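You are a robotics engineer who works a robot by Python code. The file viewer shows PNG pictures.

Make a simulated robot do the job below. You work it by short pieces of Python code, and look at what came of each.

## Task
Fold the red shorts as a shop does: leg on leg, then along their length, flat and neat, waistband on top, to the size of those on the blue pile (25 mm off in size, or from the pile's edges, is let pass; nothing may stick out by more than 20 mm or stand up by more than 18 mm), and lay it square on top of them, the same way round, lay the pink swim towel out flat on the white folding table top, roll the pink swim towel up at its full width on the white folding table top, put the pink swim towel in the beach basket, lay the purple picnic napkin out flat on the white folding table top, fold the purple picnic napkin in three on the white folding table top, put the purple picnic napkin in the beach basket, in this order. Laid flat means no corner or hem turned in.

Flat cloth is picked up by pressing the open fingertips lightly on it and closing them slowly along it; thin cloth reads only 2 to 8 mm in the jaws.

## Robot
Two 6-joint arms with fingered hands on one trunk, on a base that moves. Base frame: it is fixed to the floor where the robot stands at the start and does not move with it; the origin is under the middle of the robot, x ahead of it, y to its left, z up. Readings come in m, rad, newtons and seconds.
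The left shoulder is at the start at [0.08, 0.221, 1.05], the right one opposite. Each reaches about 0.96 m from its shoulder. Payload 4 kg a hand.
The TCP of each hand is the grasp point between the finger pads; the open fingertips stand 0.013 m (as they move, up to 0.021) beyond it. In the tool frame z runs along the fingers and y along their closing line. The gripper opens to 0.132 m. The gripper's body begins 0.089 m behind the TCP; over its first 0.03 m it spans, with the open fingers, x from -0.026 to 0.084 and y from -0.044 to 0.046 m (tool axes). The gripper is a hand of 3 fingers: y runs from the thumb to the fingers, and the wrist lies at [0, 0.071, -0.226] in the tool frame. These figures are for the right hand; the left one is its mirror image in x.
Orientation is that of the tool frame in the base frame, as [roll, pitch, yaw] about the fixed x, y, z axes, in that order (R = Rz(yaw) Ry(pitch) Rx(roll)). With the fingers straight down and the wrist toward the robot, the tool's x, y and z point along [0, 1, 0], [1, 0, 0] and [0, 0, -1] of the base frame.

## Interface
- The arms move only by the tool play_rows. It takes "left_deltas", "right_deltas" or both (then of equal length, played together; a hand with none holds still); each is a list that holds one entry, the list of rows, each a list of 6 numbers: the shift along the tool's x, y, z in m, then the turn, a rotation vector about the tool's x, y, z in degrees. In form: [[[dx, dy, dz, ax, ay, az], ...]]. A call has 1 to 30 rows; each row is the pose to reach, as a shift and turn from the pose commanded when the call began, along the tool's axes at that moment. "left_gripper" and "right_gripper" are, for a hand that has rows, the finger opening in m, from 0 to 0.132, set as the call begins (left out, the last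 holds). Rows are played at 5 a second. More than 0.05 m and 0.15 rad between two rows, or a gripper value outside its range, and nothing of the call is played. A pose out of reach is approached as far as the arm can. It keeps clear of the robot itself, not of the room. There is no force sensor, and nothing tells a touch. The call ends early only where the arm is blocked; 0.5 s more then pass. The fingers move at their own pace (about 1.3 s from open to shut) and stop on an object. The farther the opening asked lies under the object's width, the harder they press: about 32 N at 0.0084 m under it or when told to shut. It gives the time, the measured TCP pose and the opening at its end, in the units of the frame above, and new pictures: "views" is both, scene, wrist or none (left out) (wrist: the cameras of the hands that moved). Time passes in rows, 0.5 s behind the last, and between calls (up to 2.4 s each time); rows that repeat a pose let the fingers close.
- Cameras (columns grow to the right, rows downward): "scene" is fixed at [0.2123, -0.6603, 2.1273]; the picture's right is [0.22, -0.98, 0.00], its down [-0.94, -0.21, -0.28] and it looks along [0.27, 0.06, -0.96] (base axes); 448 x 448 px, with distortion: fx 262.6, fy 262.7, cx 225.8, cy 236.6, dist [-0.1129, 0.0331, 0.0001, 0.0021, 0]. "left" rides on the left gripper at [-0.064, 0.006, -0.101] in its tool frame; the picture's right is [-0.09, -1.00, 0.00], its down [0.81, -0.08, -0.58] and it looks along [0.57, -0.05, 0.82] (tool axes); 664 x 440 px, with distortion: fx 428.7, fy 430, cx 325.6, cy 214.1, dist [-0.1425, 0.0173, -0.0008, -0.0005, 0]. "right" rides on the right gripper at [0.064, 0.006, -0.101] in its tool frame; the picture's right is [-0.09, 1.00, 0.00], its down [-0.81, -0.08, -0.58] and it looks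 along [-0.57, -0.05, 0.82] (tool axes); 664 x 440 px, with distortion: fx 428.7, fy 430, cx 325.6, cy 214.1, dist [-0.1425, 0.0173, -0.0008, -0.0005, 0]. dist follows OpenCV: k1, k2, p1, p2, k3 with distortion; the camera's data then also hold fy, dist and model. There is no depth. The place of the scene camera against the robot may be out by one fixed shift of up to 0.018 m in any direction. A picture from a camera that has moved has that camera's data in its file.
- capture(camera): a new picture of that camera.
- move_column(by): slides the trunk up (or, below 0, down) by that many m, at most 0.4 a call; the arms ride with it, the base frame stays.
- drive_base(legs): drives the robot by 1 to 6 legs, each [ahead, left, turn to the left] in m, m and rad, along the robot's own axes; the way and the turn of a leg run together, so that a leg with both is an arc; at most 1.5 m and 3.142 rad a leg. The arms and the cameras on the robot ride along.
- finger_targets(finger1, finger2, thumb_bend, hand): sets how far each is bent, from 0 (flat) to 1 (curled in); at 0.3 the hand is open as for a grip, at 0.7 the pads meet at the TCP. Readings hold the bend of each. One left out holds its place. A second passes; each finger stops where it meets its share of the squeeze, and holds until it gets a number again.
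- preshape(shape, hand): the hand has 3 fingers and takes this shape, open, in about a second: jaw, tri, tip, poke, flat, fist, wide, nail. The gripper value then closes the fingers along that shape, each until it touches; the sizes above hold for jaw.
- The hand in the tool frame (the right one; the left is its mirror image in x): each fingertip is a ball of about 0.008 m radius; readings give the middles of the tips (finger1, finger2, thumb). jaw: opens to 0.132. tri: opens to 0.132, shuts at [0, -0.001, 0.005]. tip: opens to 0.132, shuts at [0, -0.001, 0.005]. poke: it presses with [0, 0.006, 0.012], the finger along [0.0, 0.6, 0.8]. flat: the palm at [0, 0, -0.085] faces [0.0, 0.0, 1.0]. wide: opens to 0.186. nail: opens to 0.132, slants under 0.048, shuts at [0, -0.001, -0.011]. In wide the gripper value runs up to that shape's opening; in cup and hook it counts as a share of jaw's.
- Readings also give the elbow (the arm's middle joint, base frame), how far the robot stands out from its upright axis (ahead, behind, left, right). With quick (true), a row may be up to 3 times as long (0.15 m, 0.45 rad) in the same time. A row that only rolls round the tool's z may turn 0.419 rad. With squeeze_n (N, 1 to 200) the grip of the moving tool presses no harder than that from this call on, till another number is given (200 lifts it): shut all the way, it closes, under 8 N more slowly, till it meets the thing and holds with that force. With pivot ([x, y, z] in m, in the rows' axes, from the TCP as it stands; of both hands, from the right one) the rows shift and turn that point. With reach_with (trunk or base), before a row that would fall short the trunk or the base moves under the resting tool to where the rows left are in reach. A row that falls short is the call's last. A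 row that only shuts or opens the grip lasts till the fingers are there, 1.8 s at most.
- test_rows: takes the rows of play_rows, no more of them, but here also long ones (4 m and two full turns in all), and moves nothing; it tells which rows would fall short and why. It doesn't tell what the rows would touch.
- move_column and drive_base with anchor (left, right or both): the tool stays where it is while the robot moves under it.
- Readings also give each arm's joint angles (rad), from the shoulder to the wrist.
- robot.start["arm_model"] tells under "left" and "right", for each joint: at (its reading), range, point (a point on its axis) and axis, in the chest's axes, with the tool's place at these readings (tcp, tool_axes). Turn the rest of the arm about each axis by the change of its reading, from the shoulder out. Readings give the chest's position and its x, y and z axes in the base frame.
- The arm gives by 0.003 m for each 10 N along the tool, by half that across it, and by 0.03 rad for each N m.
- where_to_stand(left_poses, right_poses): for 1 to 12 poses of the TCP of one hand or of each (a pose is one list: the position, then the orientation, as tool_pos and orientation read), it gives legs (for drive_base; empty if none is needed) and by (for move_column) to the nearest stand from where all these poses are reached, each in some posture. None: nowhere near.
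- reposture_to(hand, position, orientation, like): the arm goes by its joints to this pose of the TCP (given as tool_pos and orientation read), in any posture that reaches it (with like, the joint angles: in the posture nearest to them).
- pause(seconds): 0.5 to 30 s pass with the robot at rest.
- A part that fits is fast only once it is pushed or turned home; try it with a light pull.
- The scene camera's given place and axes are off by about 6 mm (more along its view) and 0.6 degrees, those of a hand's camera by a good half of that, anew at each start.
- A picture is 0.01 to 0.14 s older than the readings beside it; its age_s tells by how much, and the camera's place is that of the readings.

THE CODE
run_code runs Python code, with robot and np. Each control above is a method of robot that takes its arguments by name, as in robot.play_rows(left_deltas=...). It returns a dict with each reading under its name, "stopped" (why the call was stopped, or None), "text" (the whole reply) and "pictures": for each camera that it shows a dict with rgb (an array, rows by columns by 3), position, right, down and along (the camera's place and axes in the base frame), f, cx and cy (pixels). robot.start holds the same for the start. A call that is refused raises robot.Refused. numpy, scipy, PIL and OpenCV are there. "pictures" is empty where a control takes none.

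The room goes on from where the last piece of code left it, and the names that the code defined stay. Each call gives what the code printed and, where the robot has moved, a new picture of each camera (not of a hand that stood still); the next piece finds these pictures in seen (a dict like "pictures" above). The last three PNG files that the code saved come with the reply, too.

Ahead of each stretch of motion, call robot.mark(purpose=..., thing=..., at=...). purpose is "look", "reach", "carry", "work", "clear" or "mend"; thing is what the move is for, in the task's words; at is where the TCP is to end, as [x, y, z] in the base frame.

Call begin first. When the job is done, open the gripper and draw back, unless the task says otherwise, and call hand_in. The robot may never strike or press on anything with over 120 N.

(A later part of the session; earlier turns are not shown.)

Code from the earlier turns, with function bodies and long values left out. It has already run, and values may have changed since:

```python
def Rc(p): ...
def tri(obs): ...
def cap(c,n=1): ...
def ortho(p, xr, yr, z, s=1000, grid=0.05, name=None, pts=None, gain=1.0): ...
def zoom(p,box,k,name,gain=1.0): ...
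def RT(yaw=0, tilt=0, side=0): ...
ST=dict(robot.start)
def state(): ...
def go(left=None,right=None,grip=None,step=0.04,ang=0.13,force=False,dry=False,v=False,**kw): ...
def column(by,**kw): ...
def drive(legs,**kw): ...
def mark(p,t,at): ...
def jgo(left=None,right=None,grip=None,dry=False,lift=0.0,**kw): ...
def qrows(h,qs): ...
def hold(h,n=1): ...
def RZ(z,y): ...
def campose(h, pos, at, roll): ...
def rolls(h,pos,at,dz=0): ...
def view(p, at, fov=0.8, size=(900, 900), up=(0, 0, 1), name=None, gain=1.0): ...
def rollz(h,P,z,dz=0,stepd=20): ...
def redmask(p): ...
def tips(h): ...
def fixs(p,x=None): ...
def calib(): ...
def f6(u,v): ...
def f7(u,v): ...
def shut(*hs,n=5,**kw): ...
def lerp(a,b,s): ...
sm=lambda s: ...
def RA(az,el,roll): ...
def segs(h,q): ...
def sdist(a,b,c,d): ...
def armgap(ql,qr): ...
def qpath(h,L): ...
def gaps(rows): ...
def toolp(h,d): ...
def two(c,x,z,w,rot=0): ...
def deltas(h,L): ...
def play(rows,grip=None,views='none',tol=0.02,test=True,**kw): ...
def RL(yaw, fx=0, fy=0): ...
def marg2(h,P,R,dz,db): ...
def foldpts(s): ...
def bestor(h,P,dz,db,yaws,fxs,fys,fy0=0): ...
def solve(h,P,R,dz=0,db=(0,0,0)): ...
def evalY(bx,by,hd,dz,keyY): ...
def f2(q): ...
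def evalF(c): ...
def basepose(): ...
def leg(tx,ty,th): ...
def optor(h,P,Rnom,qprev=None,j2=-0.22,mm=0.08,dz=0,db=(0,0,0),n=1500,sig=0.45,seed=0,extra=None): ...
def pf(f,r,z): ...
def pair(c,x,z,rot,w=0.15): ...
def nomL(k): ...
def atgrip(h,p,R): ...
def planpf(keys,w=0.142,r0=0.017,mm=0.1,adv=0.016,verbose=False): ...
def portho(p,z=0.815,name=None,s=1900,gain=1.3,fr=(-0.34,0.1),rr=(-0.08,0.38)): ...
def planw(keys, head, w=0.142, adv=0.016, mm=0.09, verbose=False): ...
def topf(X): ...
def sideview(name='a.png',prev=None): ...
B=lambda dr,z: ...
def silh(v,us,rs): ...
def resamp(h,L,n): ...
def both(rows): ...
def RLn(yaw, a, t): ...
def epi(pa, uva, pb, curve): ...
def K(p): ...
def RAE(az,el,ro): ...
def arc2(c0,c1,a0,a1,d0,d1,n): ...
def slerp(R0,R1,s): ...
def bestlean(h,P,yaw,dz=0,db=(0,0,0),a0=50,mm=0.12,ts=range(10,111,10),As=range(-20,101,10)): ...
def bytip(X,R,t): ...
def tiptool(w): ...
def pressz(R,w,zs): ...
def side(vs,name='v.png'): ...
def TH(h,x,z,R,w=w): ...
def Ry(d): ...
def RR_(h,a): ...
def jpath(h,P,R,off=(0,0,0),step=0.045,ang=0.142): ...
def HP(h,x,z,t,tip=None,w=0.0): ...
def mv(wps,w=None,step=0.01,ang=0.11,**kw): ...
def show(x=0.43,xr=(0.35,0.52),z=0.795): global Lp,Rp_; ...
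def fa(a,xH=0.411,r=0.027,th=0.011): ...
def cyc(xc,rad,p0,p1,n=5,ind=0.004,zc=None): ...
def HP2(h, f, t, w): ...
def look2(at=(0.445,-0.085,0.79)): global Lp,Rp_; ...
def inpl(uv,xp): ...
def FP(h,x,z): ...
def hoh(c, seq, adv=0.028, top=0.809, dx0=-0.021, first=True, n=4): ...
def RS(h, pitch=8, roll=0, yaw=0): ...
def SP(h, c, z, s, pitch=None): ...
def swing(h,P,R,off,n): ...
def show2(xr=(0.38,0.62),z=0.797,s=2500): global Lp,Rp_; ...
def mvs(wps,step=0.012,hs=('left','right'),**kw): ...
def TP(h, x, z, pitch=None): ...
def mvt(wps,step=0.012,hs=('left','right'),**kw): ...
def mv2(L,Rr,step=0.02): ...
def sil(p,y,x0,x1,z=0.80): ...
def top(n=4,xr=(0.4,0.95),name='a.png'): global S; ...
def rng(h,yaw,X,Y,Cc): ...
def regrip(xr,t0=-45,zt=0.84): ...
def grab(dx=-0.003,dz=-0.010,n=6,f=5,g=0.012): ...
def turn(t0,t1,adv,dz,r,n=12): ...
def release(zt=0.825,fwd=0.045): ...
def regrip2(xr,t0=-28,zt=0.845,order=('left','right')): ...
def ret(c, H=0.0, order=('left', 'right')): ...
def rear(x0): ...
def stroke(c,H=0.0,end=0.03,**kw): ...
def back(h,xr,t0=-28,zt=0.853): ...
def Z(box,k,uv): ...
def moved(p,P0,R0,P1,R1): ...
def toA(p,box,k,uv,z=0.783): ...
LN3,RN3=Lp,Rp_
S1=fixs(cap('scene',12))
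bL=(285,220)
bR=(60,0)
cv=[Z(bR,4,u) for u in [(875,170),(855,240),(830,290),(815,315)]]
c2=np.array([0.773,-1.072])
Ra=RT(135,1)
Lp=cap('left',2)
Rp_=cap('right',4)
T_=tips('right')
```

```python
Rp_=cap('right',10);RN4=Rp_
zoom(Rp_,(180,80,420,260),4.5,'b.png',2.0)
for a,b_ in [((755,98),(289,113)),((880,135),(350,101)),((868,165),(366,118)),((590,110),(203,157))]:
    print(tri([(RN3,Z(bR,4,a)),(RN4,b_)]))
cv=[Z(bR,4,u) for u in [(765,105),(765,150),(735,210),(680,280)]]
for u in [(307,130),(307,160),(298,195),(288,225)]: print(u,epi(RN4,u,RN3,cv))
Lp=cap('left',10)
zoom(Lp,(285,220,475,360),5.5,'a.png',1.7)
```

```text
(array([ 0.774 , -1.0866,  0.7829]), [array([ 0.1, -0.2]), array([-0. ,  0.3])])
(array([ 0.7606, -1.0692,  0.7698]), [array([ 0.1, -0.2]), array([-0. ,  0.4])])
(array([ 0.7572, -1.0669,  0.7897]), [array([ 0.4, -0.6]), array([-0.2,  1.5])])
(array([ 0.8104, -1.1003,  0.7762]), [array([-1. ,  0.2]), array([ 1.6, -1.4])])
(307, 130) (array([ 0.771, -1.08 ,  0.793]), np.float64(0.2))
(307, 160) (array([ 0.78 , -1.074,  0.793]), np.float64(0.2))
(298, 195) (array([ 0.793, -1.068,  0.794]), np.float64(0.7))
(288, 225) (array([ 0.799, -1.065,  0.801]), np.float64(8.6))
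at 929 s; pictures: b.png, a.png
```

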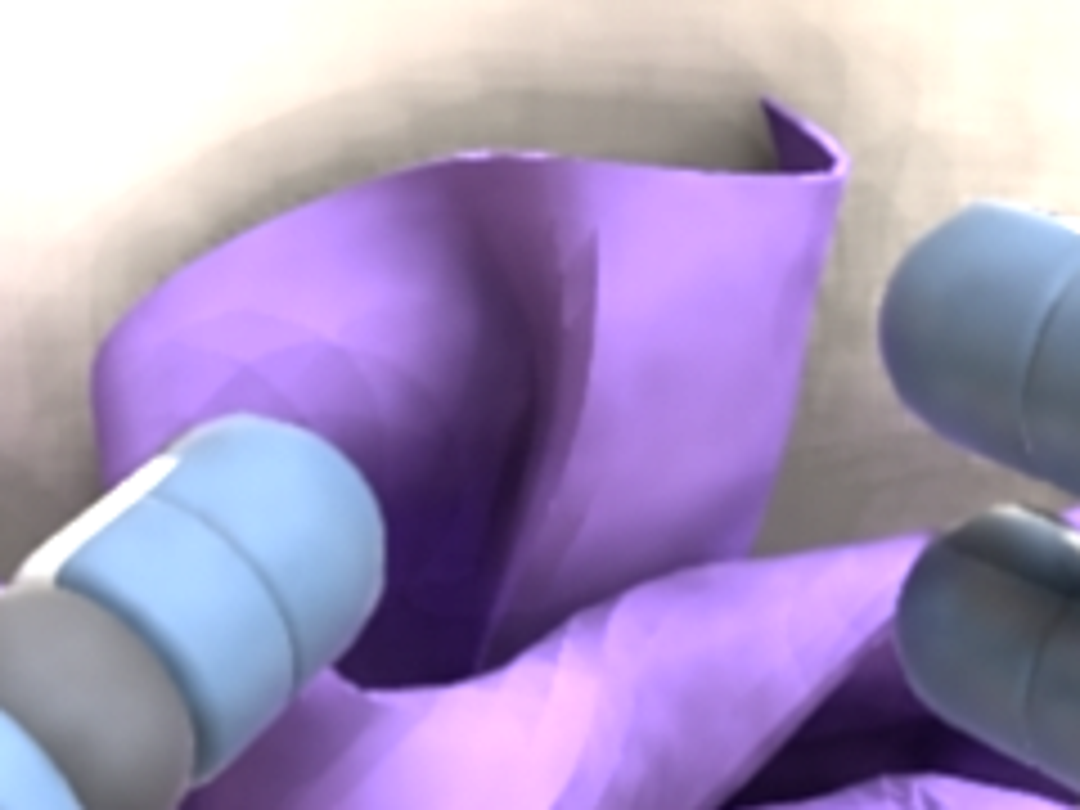

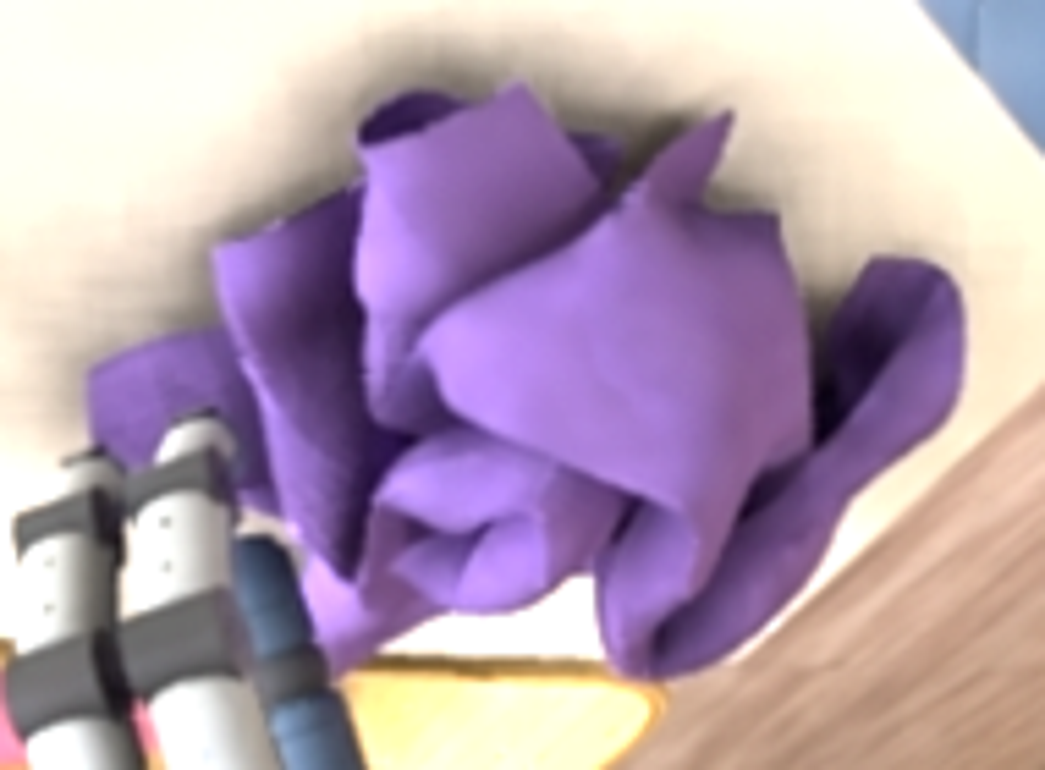

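```python
c2=np.array([0.775,-1.0705])
go(right=[((c2[0],c2[1],0.803),Ra),((c2[0],c2[1],0.7955),Ra)],step=[0.012,0.008])
print(tips('right'))
Rp0=cap('right',2)
mark('work','purple picnic napkin',(c2[0],c2[1],0.795))
shut('right',n=5,squeeze_n=14)
state();print(tips('right'))
Lp=cap('left',2);Rp_=cap('right',2)
zoom(Rp0,(170,70,500,320),3,'a.png',1.8)
zoom(Rp_,(170,70,500,320),3,'b.png',1.8)
```

```text
[[ 0.7487 -1.0588  0.789 ]
 [ 0.7656 -1.0419  0.7896]
 [ 0.7922 -1.0872  0.7908]]
right w 0.0002 [[0.0121, 0.0043, 0.0068], [-0.0118, 0.0047, 0.0067], [-0.0001, -0.0101, 0.0047]]
left [ 0.637  -0.7697  0.9571] err [-0.003   0.0003 -0.0029] rot err 0.3 w 0.0697 q [-0.14  0.24  0.    2.34 -0.16 -1.69 -2.76]
right [ 0.7766 -1.0705  0.7967] err [0.0016 0.     0.0012] rot err 0.3 w 0.0002 q [-0.23  0.53  0.    1.37 -0.56 -1.5  -2.2 ]
base [0.1037, -0.9331, -0.0] chest [0.1017, -0.9277, 1.2503] t 931.7
[[ 0.765  -1.0759  0.7899]
 [ 0.7816 -1.0588  0.7901]
 [ 0.7838 -1.0775  0.7919]]
at 932 s; pictures: scene, right, a.png, b.png
```

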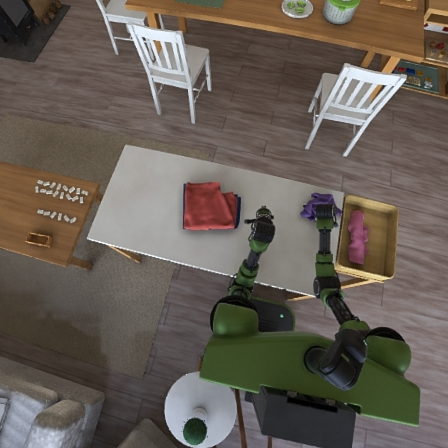

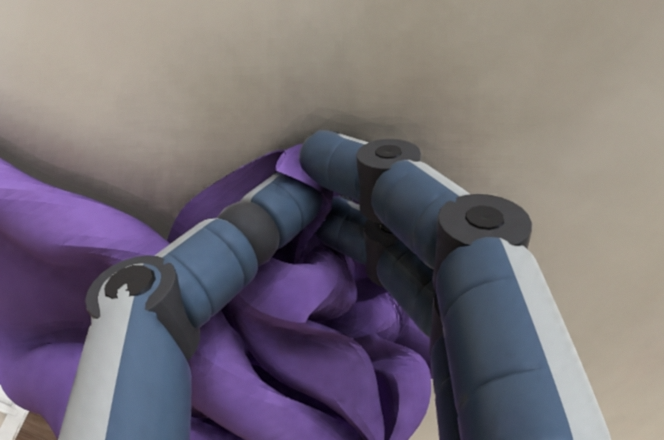

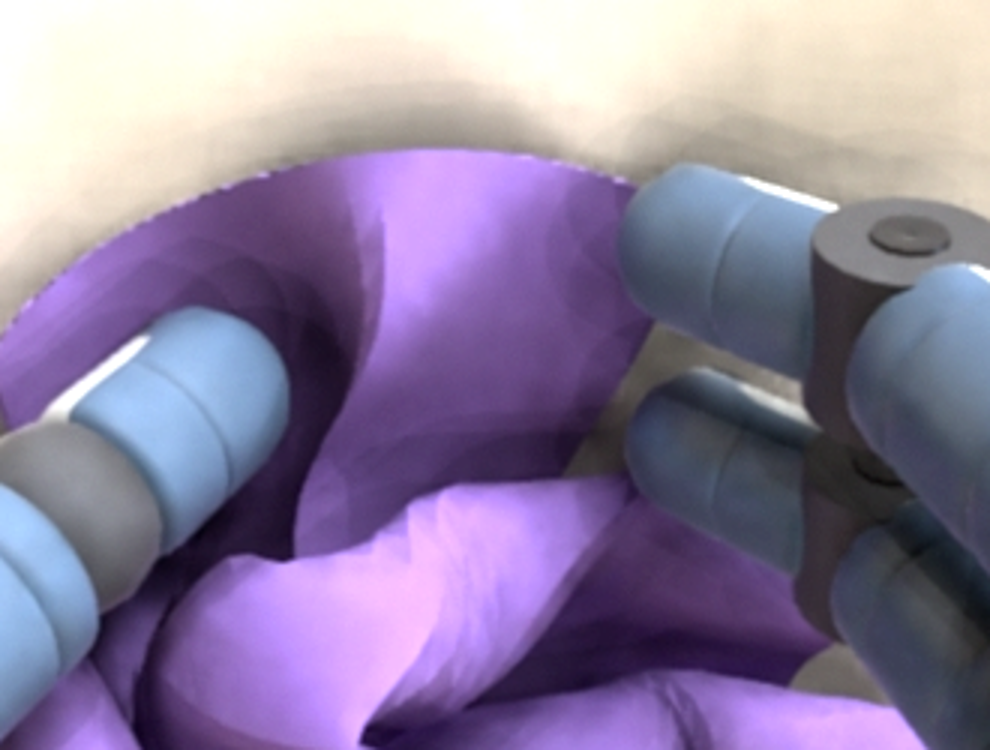

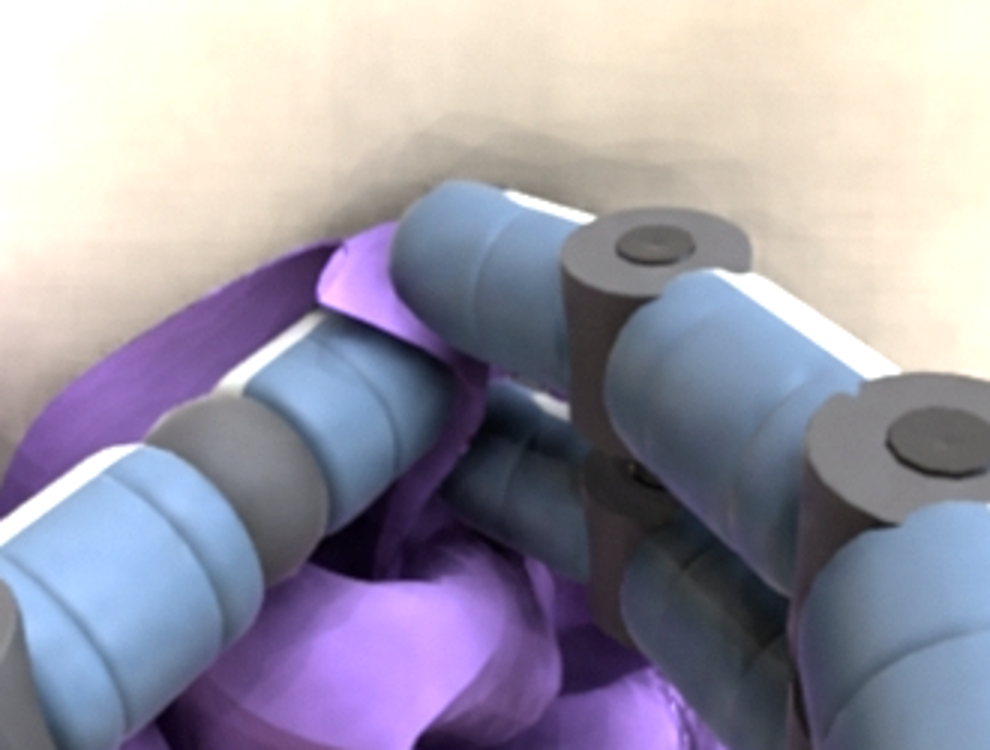

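```python
mark('work','purple picnic napkin',(0.68,-1.04,1.0))
go(right=[((c2[0],c2[1],0.81),Ra),((0.76,-1.07,0.88),RT(142,0))],step=[0.007,0.014])
state();print(ST['right_fingertips'])
Lp=cap('left',2);Rp_=cap('right',2)
view(Lp,(0.78,-1.05,0.83),0.45,size=(1000,800),name='w.png',gain=1.4)
```

```text
left [ 0.6372 -0.7697  0.9569] err [-0.0028  0.0003 -0.0031] rot err 0.3 w 0.0697 q [-0.14  0.24  0.    2.34 -0.16 -1.69 -2.76]
right [ 0.7586 -1.0679  0.8801] err [-0.0014  0.0021  0.0001] rot err 0.1 w 0.0002 q [-0.23  0.55  0.    1.6  -0.52 -1.65 -2.42]
base [0.1037, -0.9331, -0.0] chest [0.1021, -0.9276, 1.2502] t 934.6
[[0.0123, 0.0018, 0.0054], [-0.0123, 0.0032, 0.0061], [-0.0003, -0.0081, 0.0054]]
at 935 s; pictures: scene, right, w.png
```

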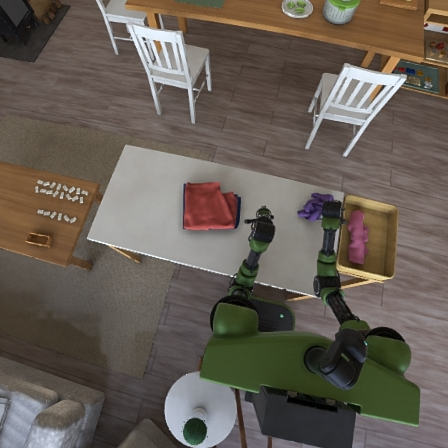

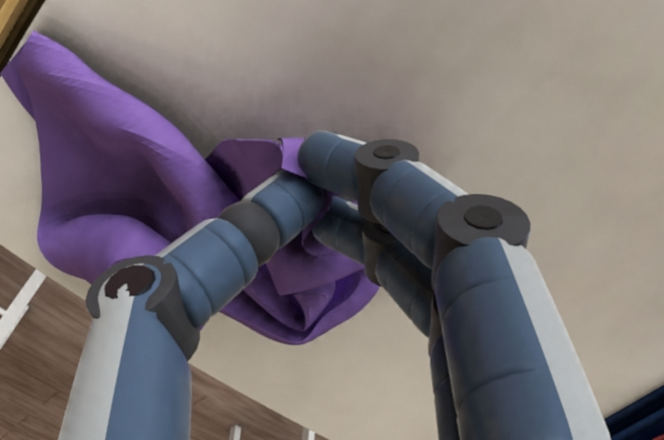

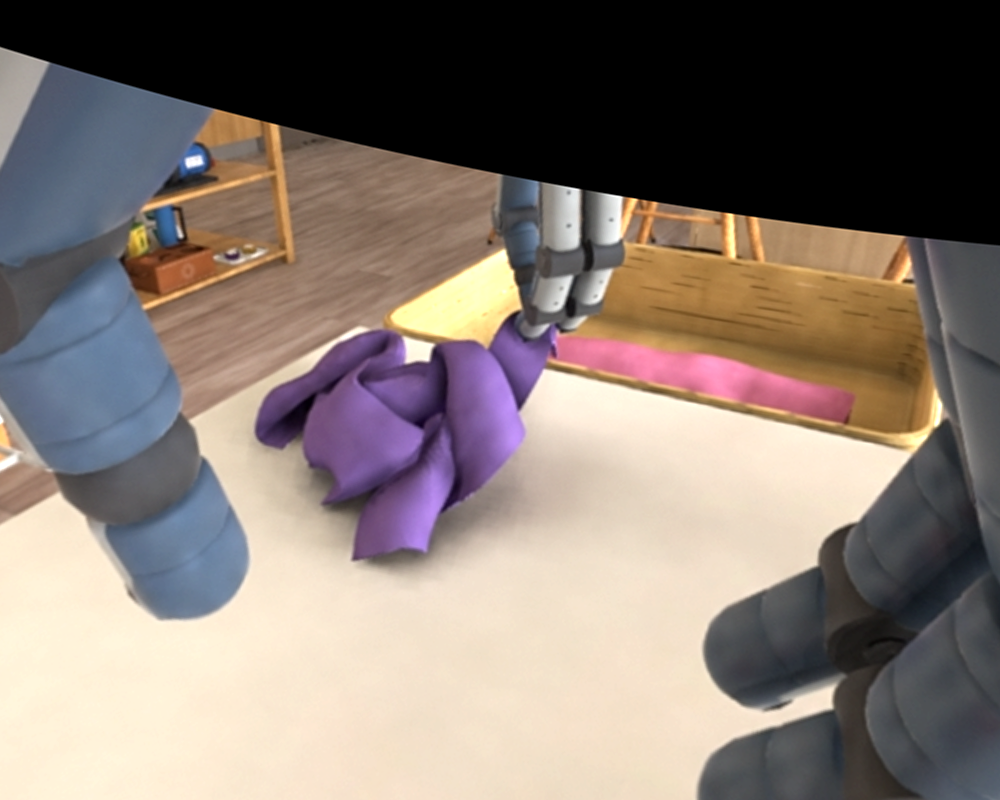

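```python
go(right=[((0.735,-1.06,0.95),RT(148,-7)),((0.68,-1.03,1.02),RT(156,-15))],step=0.018)
state();print(ST['right_fingertips'])
Lp=cap('left',2);Rp_=cap('right',2)
view(Lp,(0.74,-1.05,0.87),0.6,size=(1000,800),name='w.png',gain=1.4)
```

```text
left [ 0.637  -0.7697  0.957 ] err [-0.003   0.0003 -0.003 ] rot err 0.3 w 0.0697 q [-0.14  0.24  0.    2.34 -0.16 -1.69 -2.76]
right [ 0.6798 -1.0284  1.0201] err [-0.0002  0.0016  0.0001] rot err 0.2 w 0.0002 q [-0.42  0.51  0.    2.11 -0.68 -1.8  -2.75]
base [0.1037, -0.9331, -0.0] chest [0.1017, -0.9274, 1.2502] t 940.9
[[0.0123, 0.0018, 0.0054], [-0.0123, 0.0032, 0.0061], [-0.0003, -0.0081, 0.0054]]
at 942 s; pictures: scene, right, w.png
```

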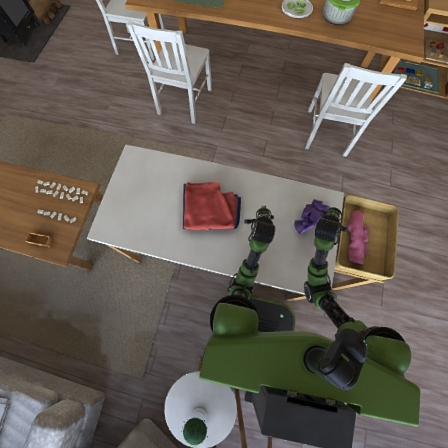

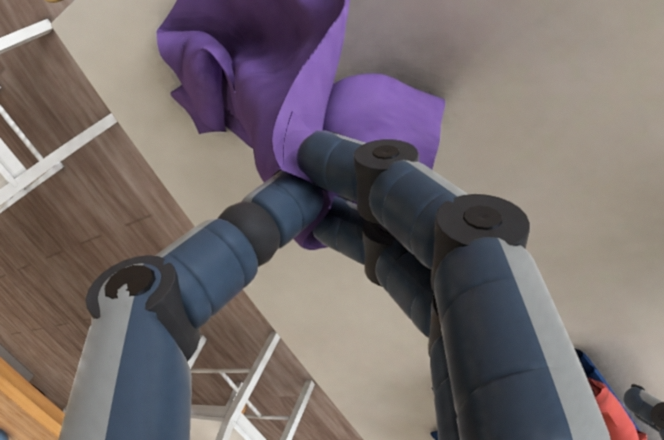

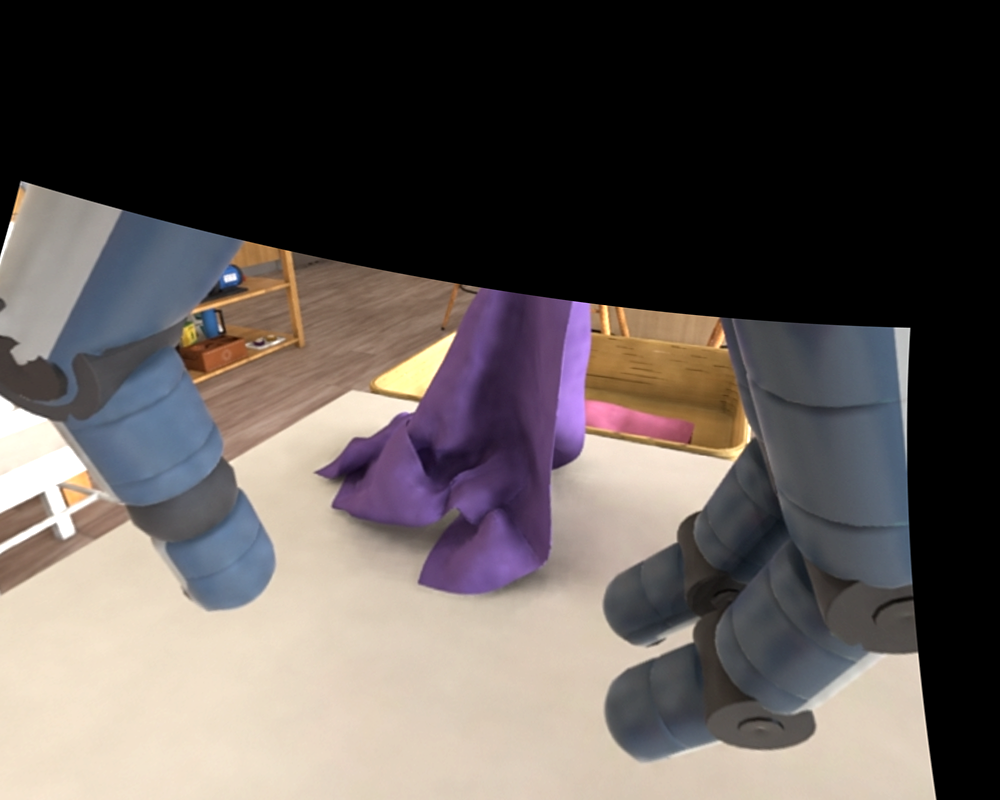

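```python
mark('work','purple picnic napkin',(0.68,-1.03,1.27))
r=column(0.25,anchor='left');print(r['stopped'])
state();print(ST['right_fingertips'])
Lp=cap('left',2);Rp_=cap('right',2)
view(Lp,(0.70,-1.03,0.9),0.6,size=(1000,800),name='w.png',gain=1.4)
S1=fixs(cap('scene',4))
view(S1,(0.70,-1.03,1.0),0.35,up=(1,0,0),name='a.png',gain=1.3)
```

```text
None
left [ 0.6375 -0.7698  0.9589] err [0. 0. 0.] rot err 0.0 w 0.0697 q [-0.14 -0.1   0.    1.9  -0.21 -0.93 -2.62]
right [ 0.6792 -1.0284  1.2694] err [0. 0. 0.] rot err 0.0 w 0.0002 q [-0.42  0.51  0.    2.11 -0.68 -1.8  -2.75]
base [0.1037, -0.9331, -0.0] chest [0.1024, -0.9267, 1.498] t 947.0
[[0.0123, 0.0018, 0.0054], [-0.0123, 0.0032, 0.0061], [-0.0003, -0.0081, 0.0054]]
at 950 s; pictures: scene, right, w.png, a.png
```

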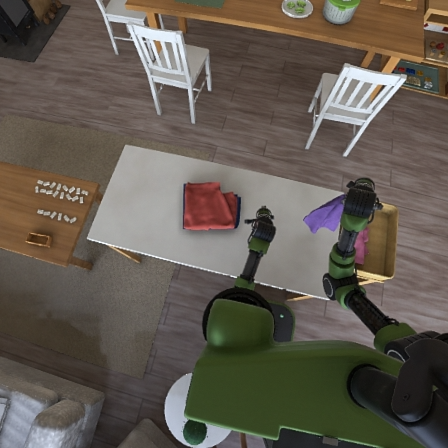

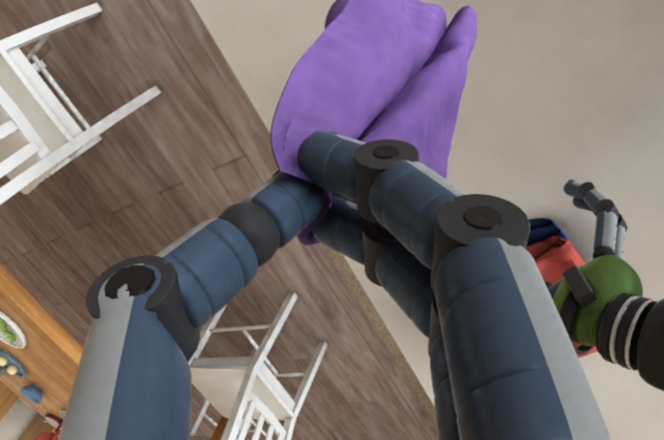

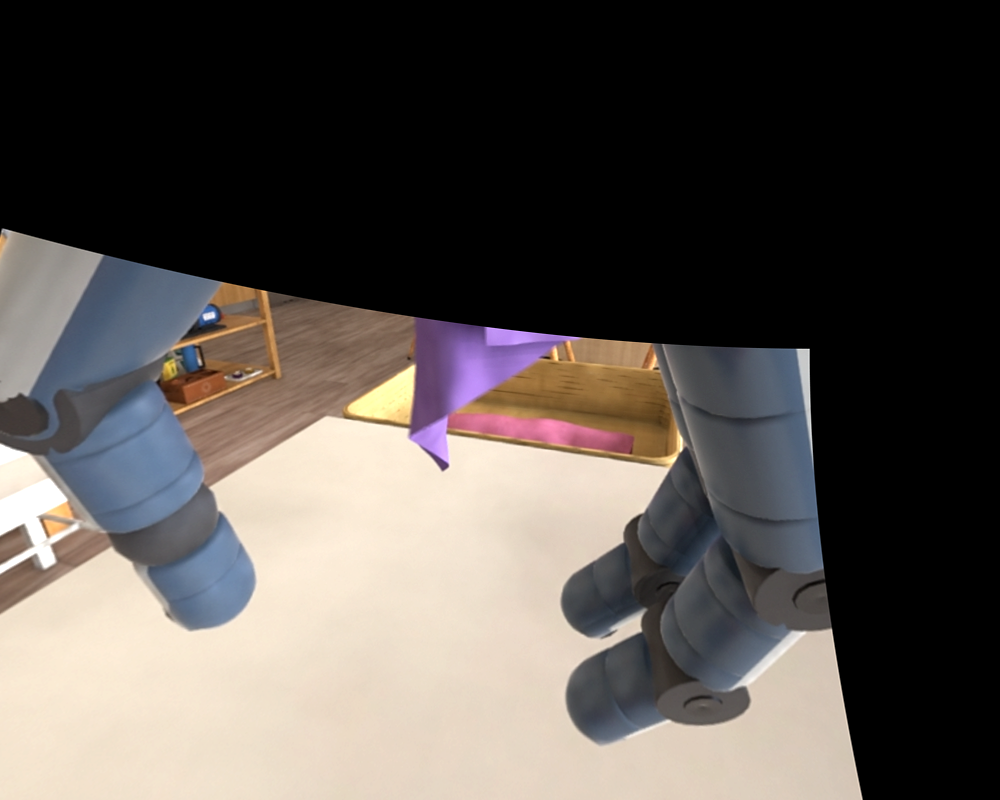

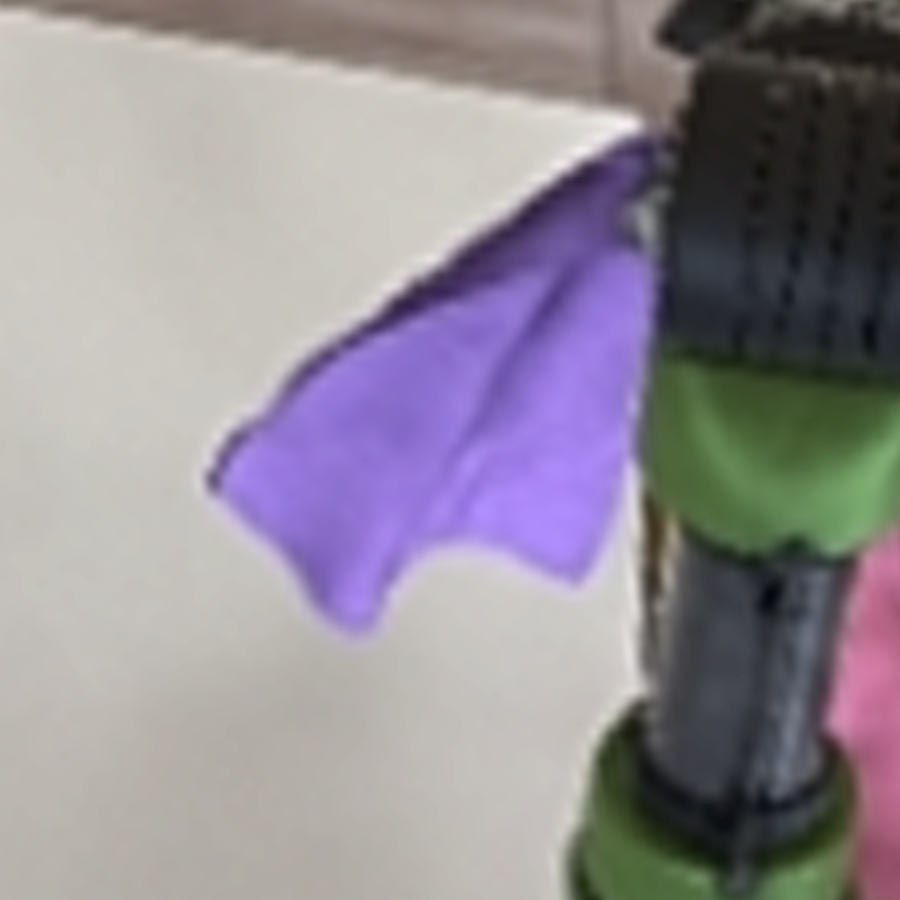

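```python
for P in [(0.58,-0.82,1.0),(0.63,-1.0,0.98)]:
  print(P)
  for yaw in (180,195,210,225,240,270):
    print(' ',yaw,[ (s,round(float(solve('left',P,RT(yaw,0,s))[1]),2)) for s in (30,45,60,75,90)], np.round(solve('left',P,RT(yaw,0,60))[0],2) if solve('left',P,RT(yaw,0,60))[0] is not None else None)
Lp=cap('left',6);LN5=Lp
zoom(Lp,(200,300,460,440),4,'a.png',1.5)
S1=fixs(cap('scene',10));SN5=S1
zoom(S1,(295,185,365,245),14,'b.png',1.3)
```

```text
(0.58, -0.82, 1.0)
  180 [(30, 0.05), (45, -0.06), (60, -0.1), (75, 0.01), (90, 0.11)] [ 0.24 -0.11  0.    1.79  1.08 -1.13  3.11]
  195 [(30, 0.38), (45, 0.22), (60, 0.0), (75, -0.05), (90, 0.16)] [ 0.2  -0.25  0.    1.91  0.95 -0.86 -3.  ]
  210 [(30, 0.43), (45, 0.46), (60, 0.37), (75, -0.12), (90, 0.34)] [ 0.08 -0.37  0.    2.01  0.64 -0.57 -2.63]
  225 [(30, 0.42), (45, 0.43), (60, 0.51), (75, 0.65), (90, -0.07)] [-0.12 -0.45  0.    2.06 -0.24 -0.44 -1.67]
  240 [(30, 0.44), (45, 0.43), (60, 0.5), (75, 0.64), (90, 0.69)] [-0.38 -0.46  0.    2.06 -0.93 -0.74 -0.88]
  270 [(30, 0.19), (45, 0.35), (60, 0.47), (75, 0.51), (90, 0.49)] [-0.73 -0.28  0.    1.94 -1.18 -1.54 -0.46]
(0.63, -1.0, 0.98)
  180 [(30, 0.48), (45, 0.36), (60, 0.11), (75, -0.02), (90, 0.34)] [-0.25  0.03  0.    1.58  0.86 -0.68 -2.9 ]
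  195 [(30, 0.81), (45, 0.8), (60, 0.66), (75, -0.06), (90, 0.58)] [-0.36 -0.07  0.    1.69  0.38 -0.47 -2.34]
  210 [(30, 0.8), (45, 0.77), (60, 0.82), (75, 0.95), (90, 0.06)] [-0.5  -0.13  0.    1.74 -0.46 -0.49 -1.43]
  225 [(30, 0.7), (45, 0.79), (60, 0.82), (75, 0.95), (90, 0.86)] [-0.66 -0.13  0.    1.74 -0.94 -0.77 -0.87]
  240 [(30, 0.49), (45, 0.7), (60, 0.88), (75, 1.0), (90, 0.97)] [-0.81 -0.07  0.    1.68 -1.11 -1.12 -0.61]
  270 [(30, 0.1), (45, 0.21), (60, 0.29), (75, 0.32), (90, 0.3)] [-0.96  0.17  0.    1.4  -1.17 -1.72 -0.29]
at 950 s; pictures: a.png, b.png
```

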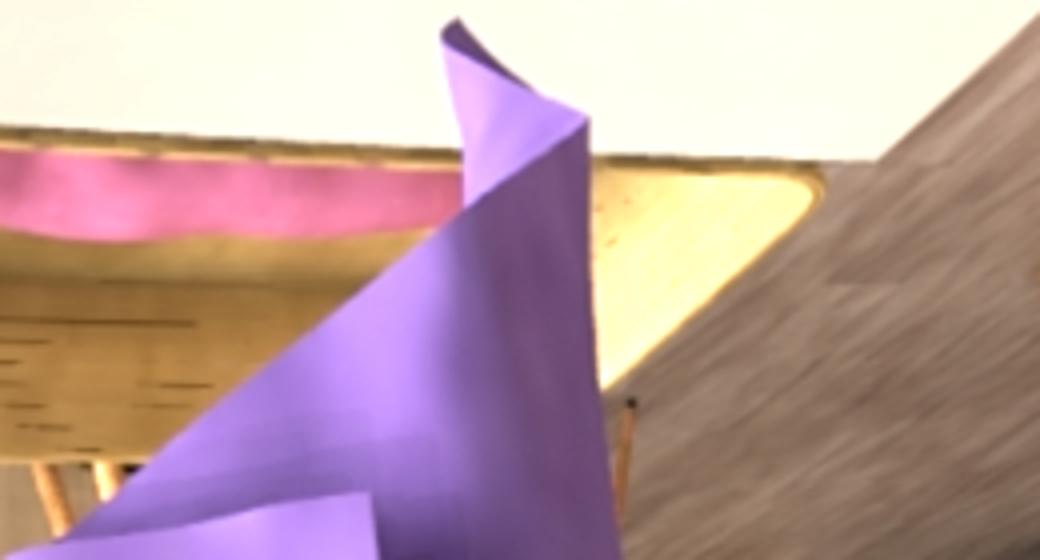

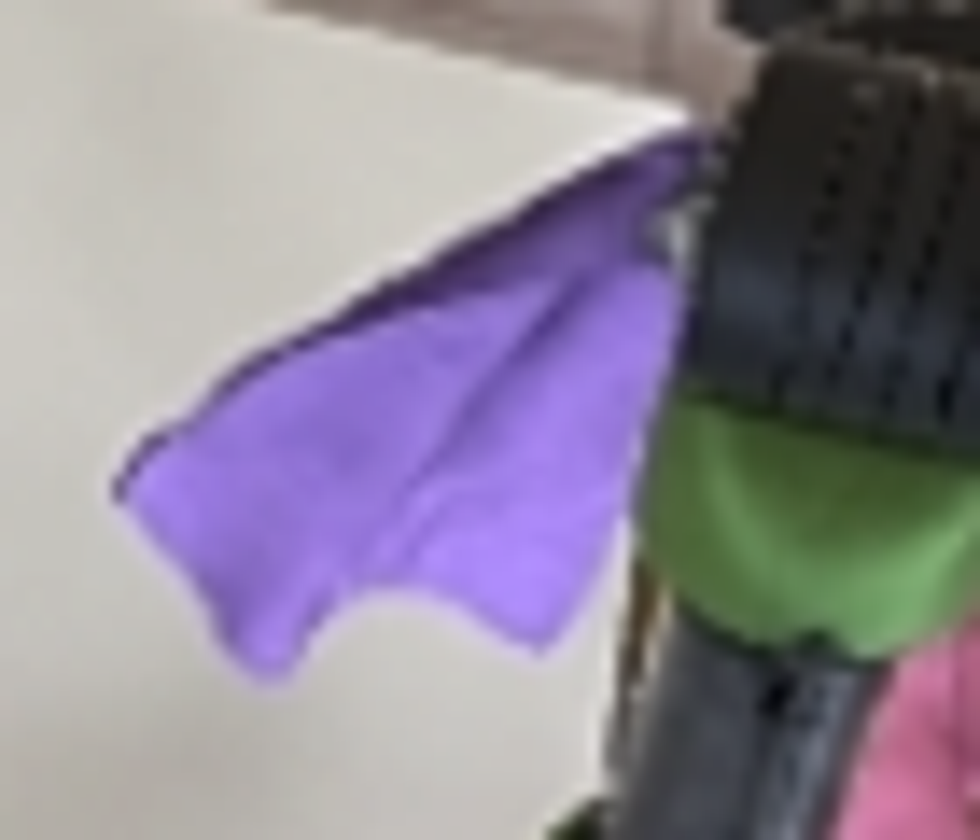

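```python
mark('reach','purple picnic napkin',(0.61,-0.83,1.0))
Lw=[((0.61,-0.83,1.0),RT(205,0,52))]
ok=go(left=Lw,dry=True)
if ok:
    go(left=Lw,grip={'left':0.06})
    state()
    Lp=cap('left',4);LN6=Lp
    view(Lp,(0.68,-1.03,0.99),0.7,size=(1000,900),name='w.png',gain=1.4)
    S1=fixs(cap('scene',6))
    zoom(S1,(295,185,365,245),14,'b.png',1.3)
```

```text
chk left n 6 margin 0.40 elbowz 1.11 jump 0.12 qend [ 0.02 -0.24  0.    1.98  0.45 -0.73 -2.55]  []
left [ 0.6095 -0.8319  0.9988] err [-0.0005 -0.0019 -0.0012] rot err 0.4 w 0.0597 q [ 0.02 -0.25  0.    1.97  0.45 -0.72 -2.56]
right [ 0.6791 -1.0282  1.2699] err [-0.0001  0.0002  0.0005] rot err 0.0 w 0.0002 q [-0.42  0.51  0.    2.11 -0.68 -1.8  -2.75]
base [0.1037, -0.9331, -0.0] chest [0.1022, -0.9266, 1.498] t 952.1
at 952 s; pictures: scene, left, w.png, b.png
```

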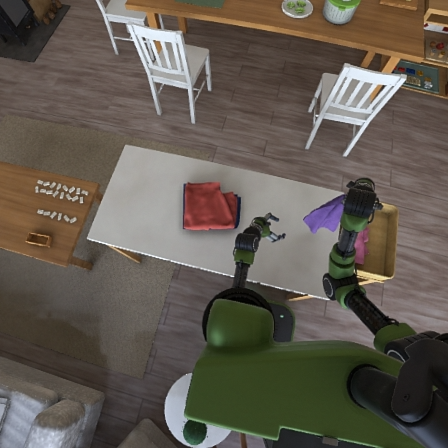

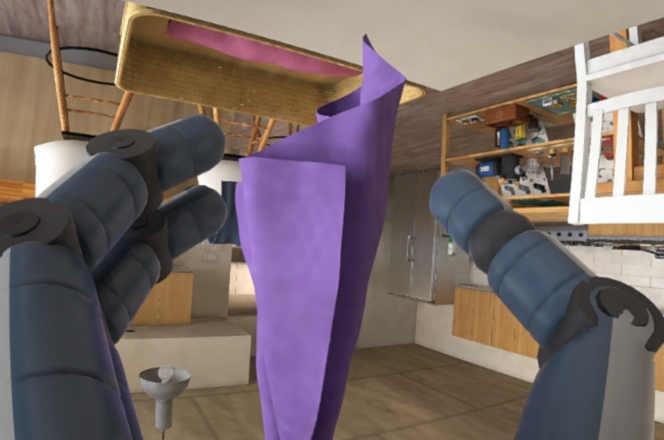

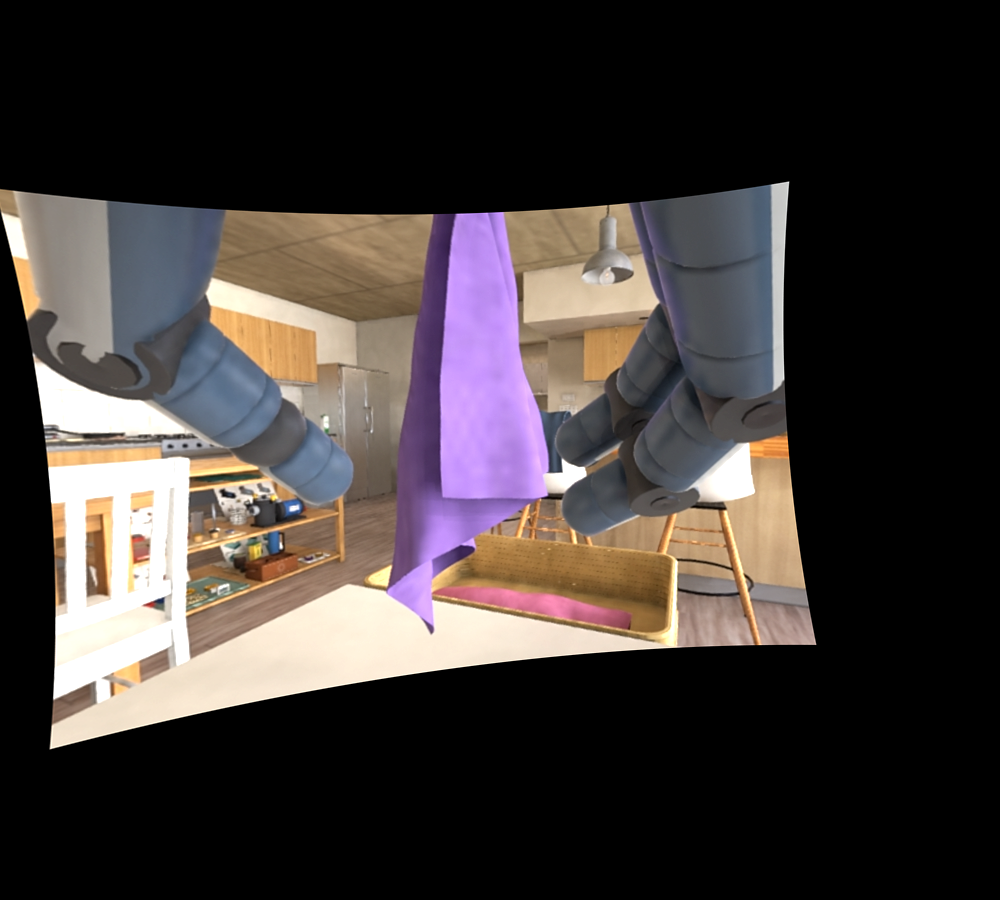

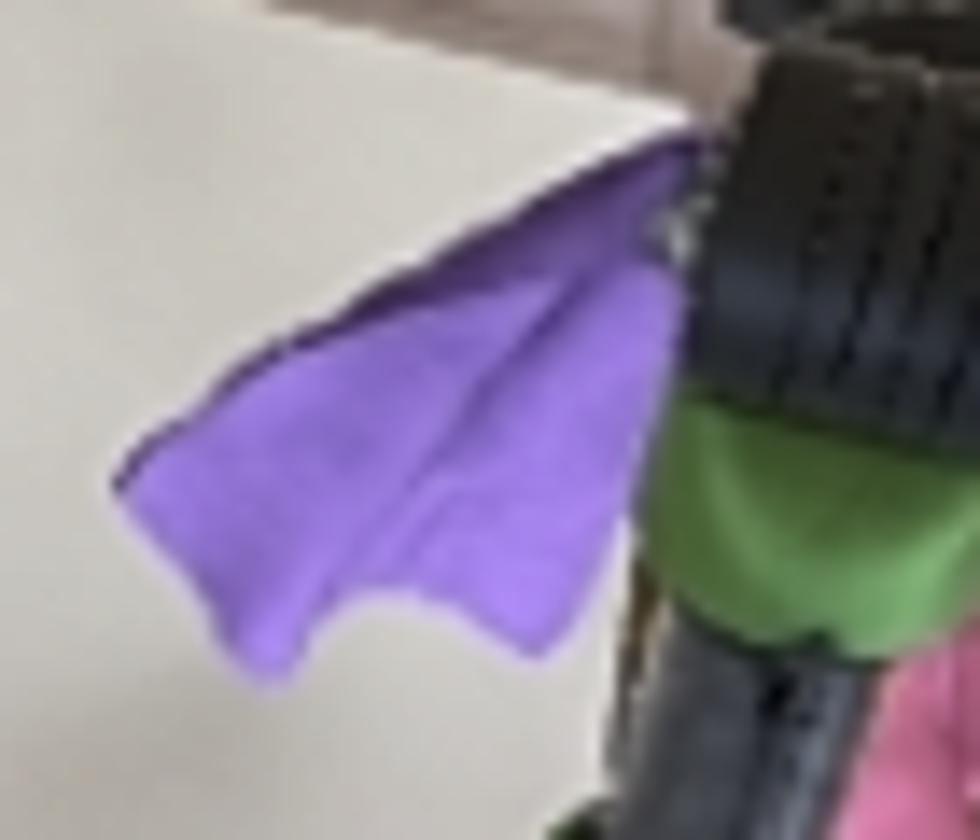

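```python
bS=(295,185)
print('B',tri([(LN6,(346,166)),(LN5,Z((200,300),4,(368,492)))]))
print('B',tri([(LN6,(346,166)),(S1,Z(bS,14,(118,492)))]))
print('fold',tri([(LN6,(240,158)),(S1,Z(bS,14,(275,685)))]))
print('diag',tri([(LN6,(365,34)),(LN5,Z((200,300),4,(455,18)))]))
print('kink',tri([(LN6,(405,81)),(LN5,Z((200,300),4,(588,118)))]))
Rp_=cap('right',4);RN6=Rp_
zoom(Rp_,(240,0,520,260),3.5,'a.png',1.4)
zoom(Lp,(210,10,430,260),4,'b.png',1.5)
```

```text
B (array([ 0.6807, -0.941 ,  0.9682]), [array([-0.4,  0.6]), array([ 0.3, -0.7])])
B (array([ 0.6853, -0.9441,  0.9675]), [array([3.6, 1.3]), array([0.1, 0.5])])
fold (array([ 0.6355, -1.0071,  0.9605]), [array([-1.3, -0.5]), array([-0. , -0.2])])
diag (array([ 0.7549, -1.0472,  0.8201]), [array([ 0.2, -0.4]), array([-0.1,  0.4])])
kink (array([ 0.7438, -0.9693,  0.891 ]), [array([ 0.8, -1.3]), array([-0.4,  1.4])])
at 952 s; pictures: a.png, b.png
```

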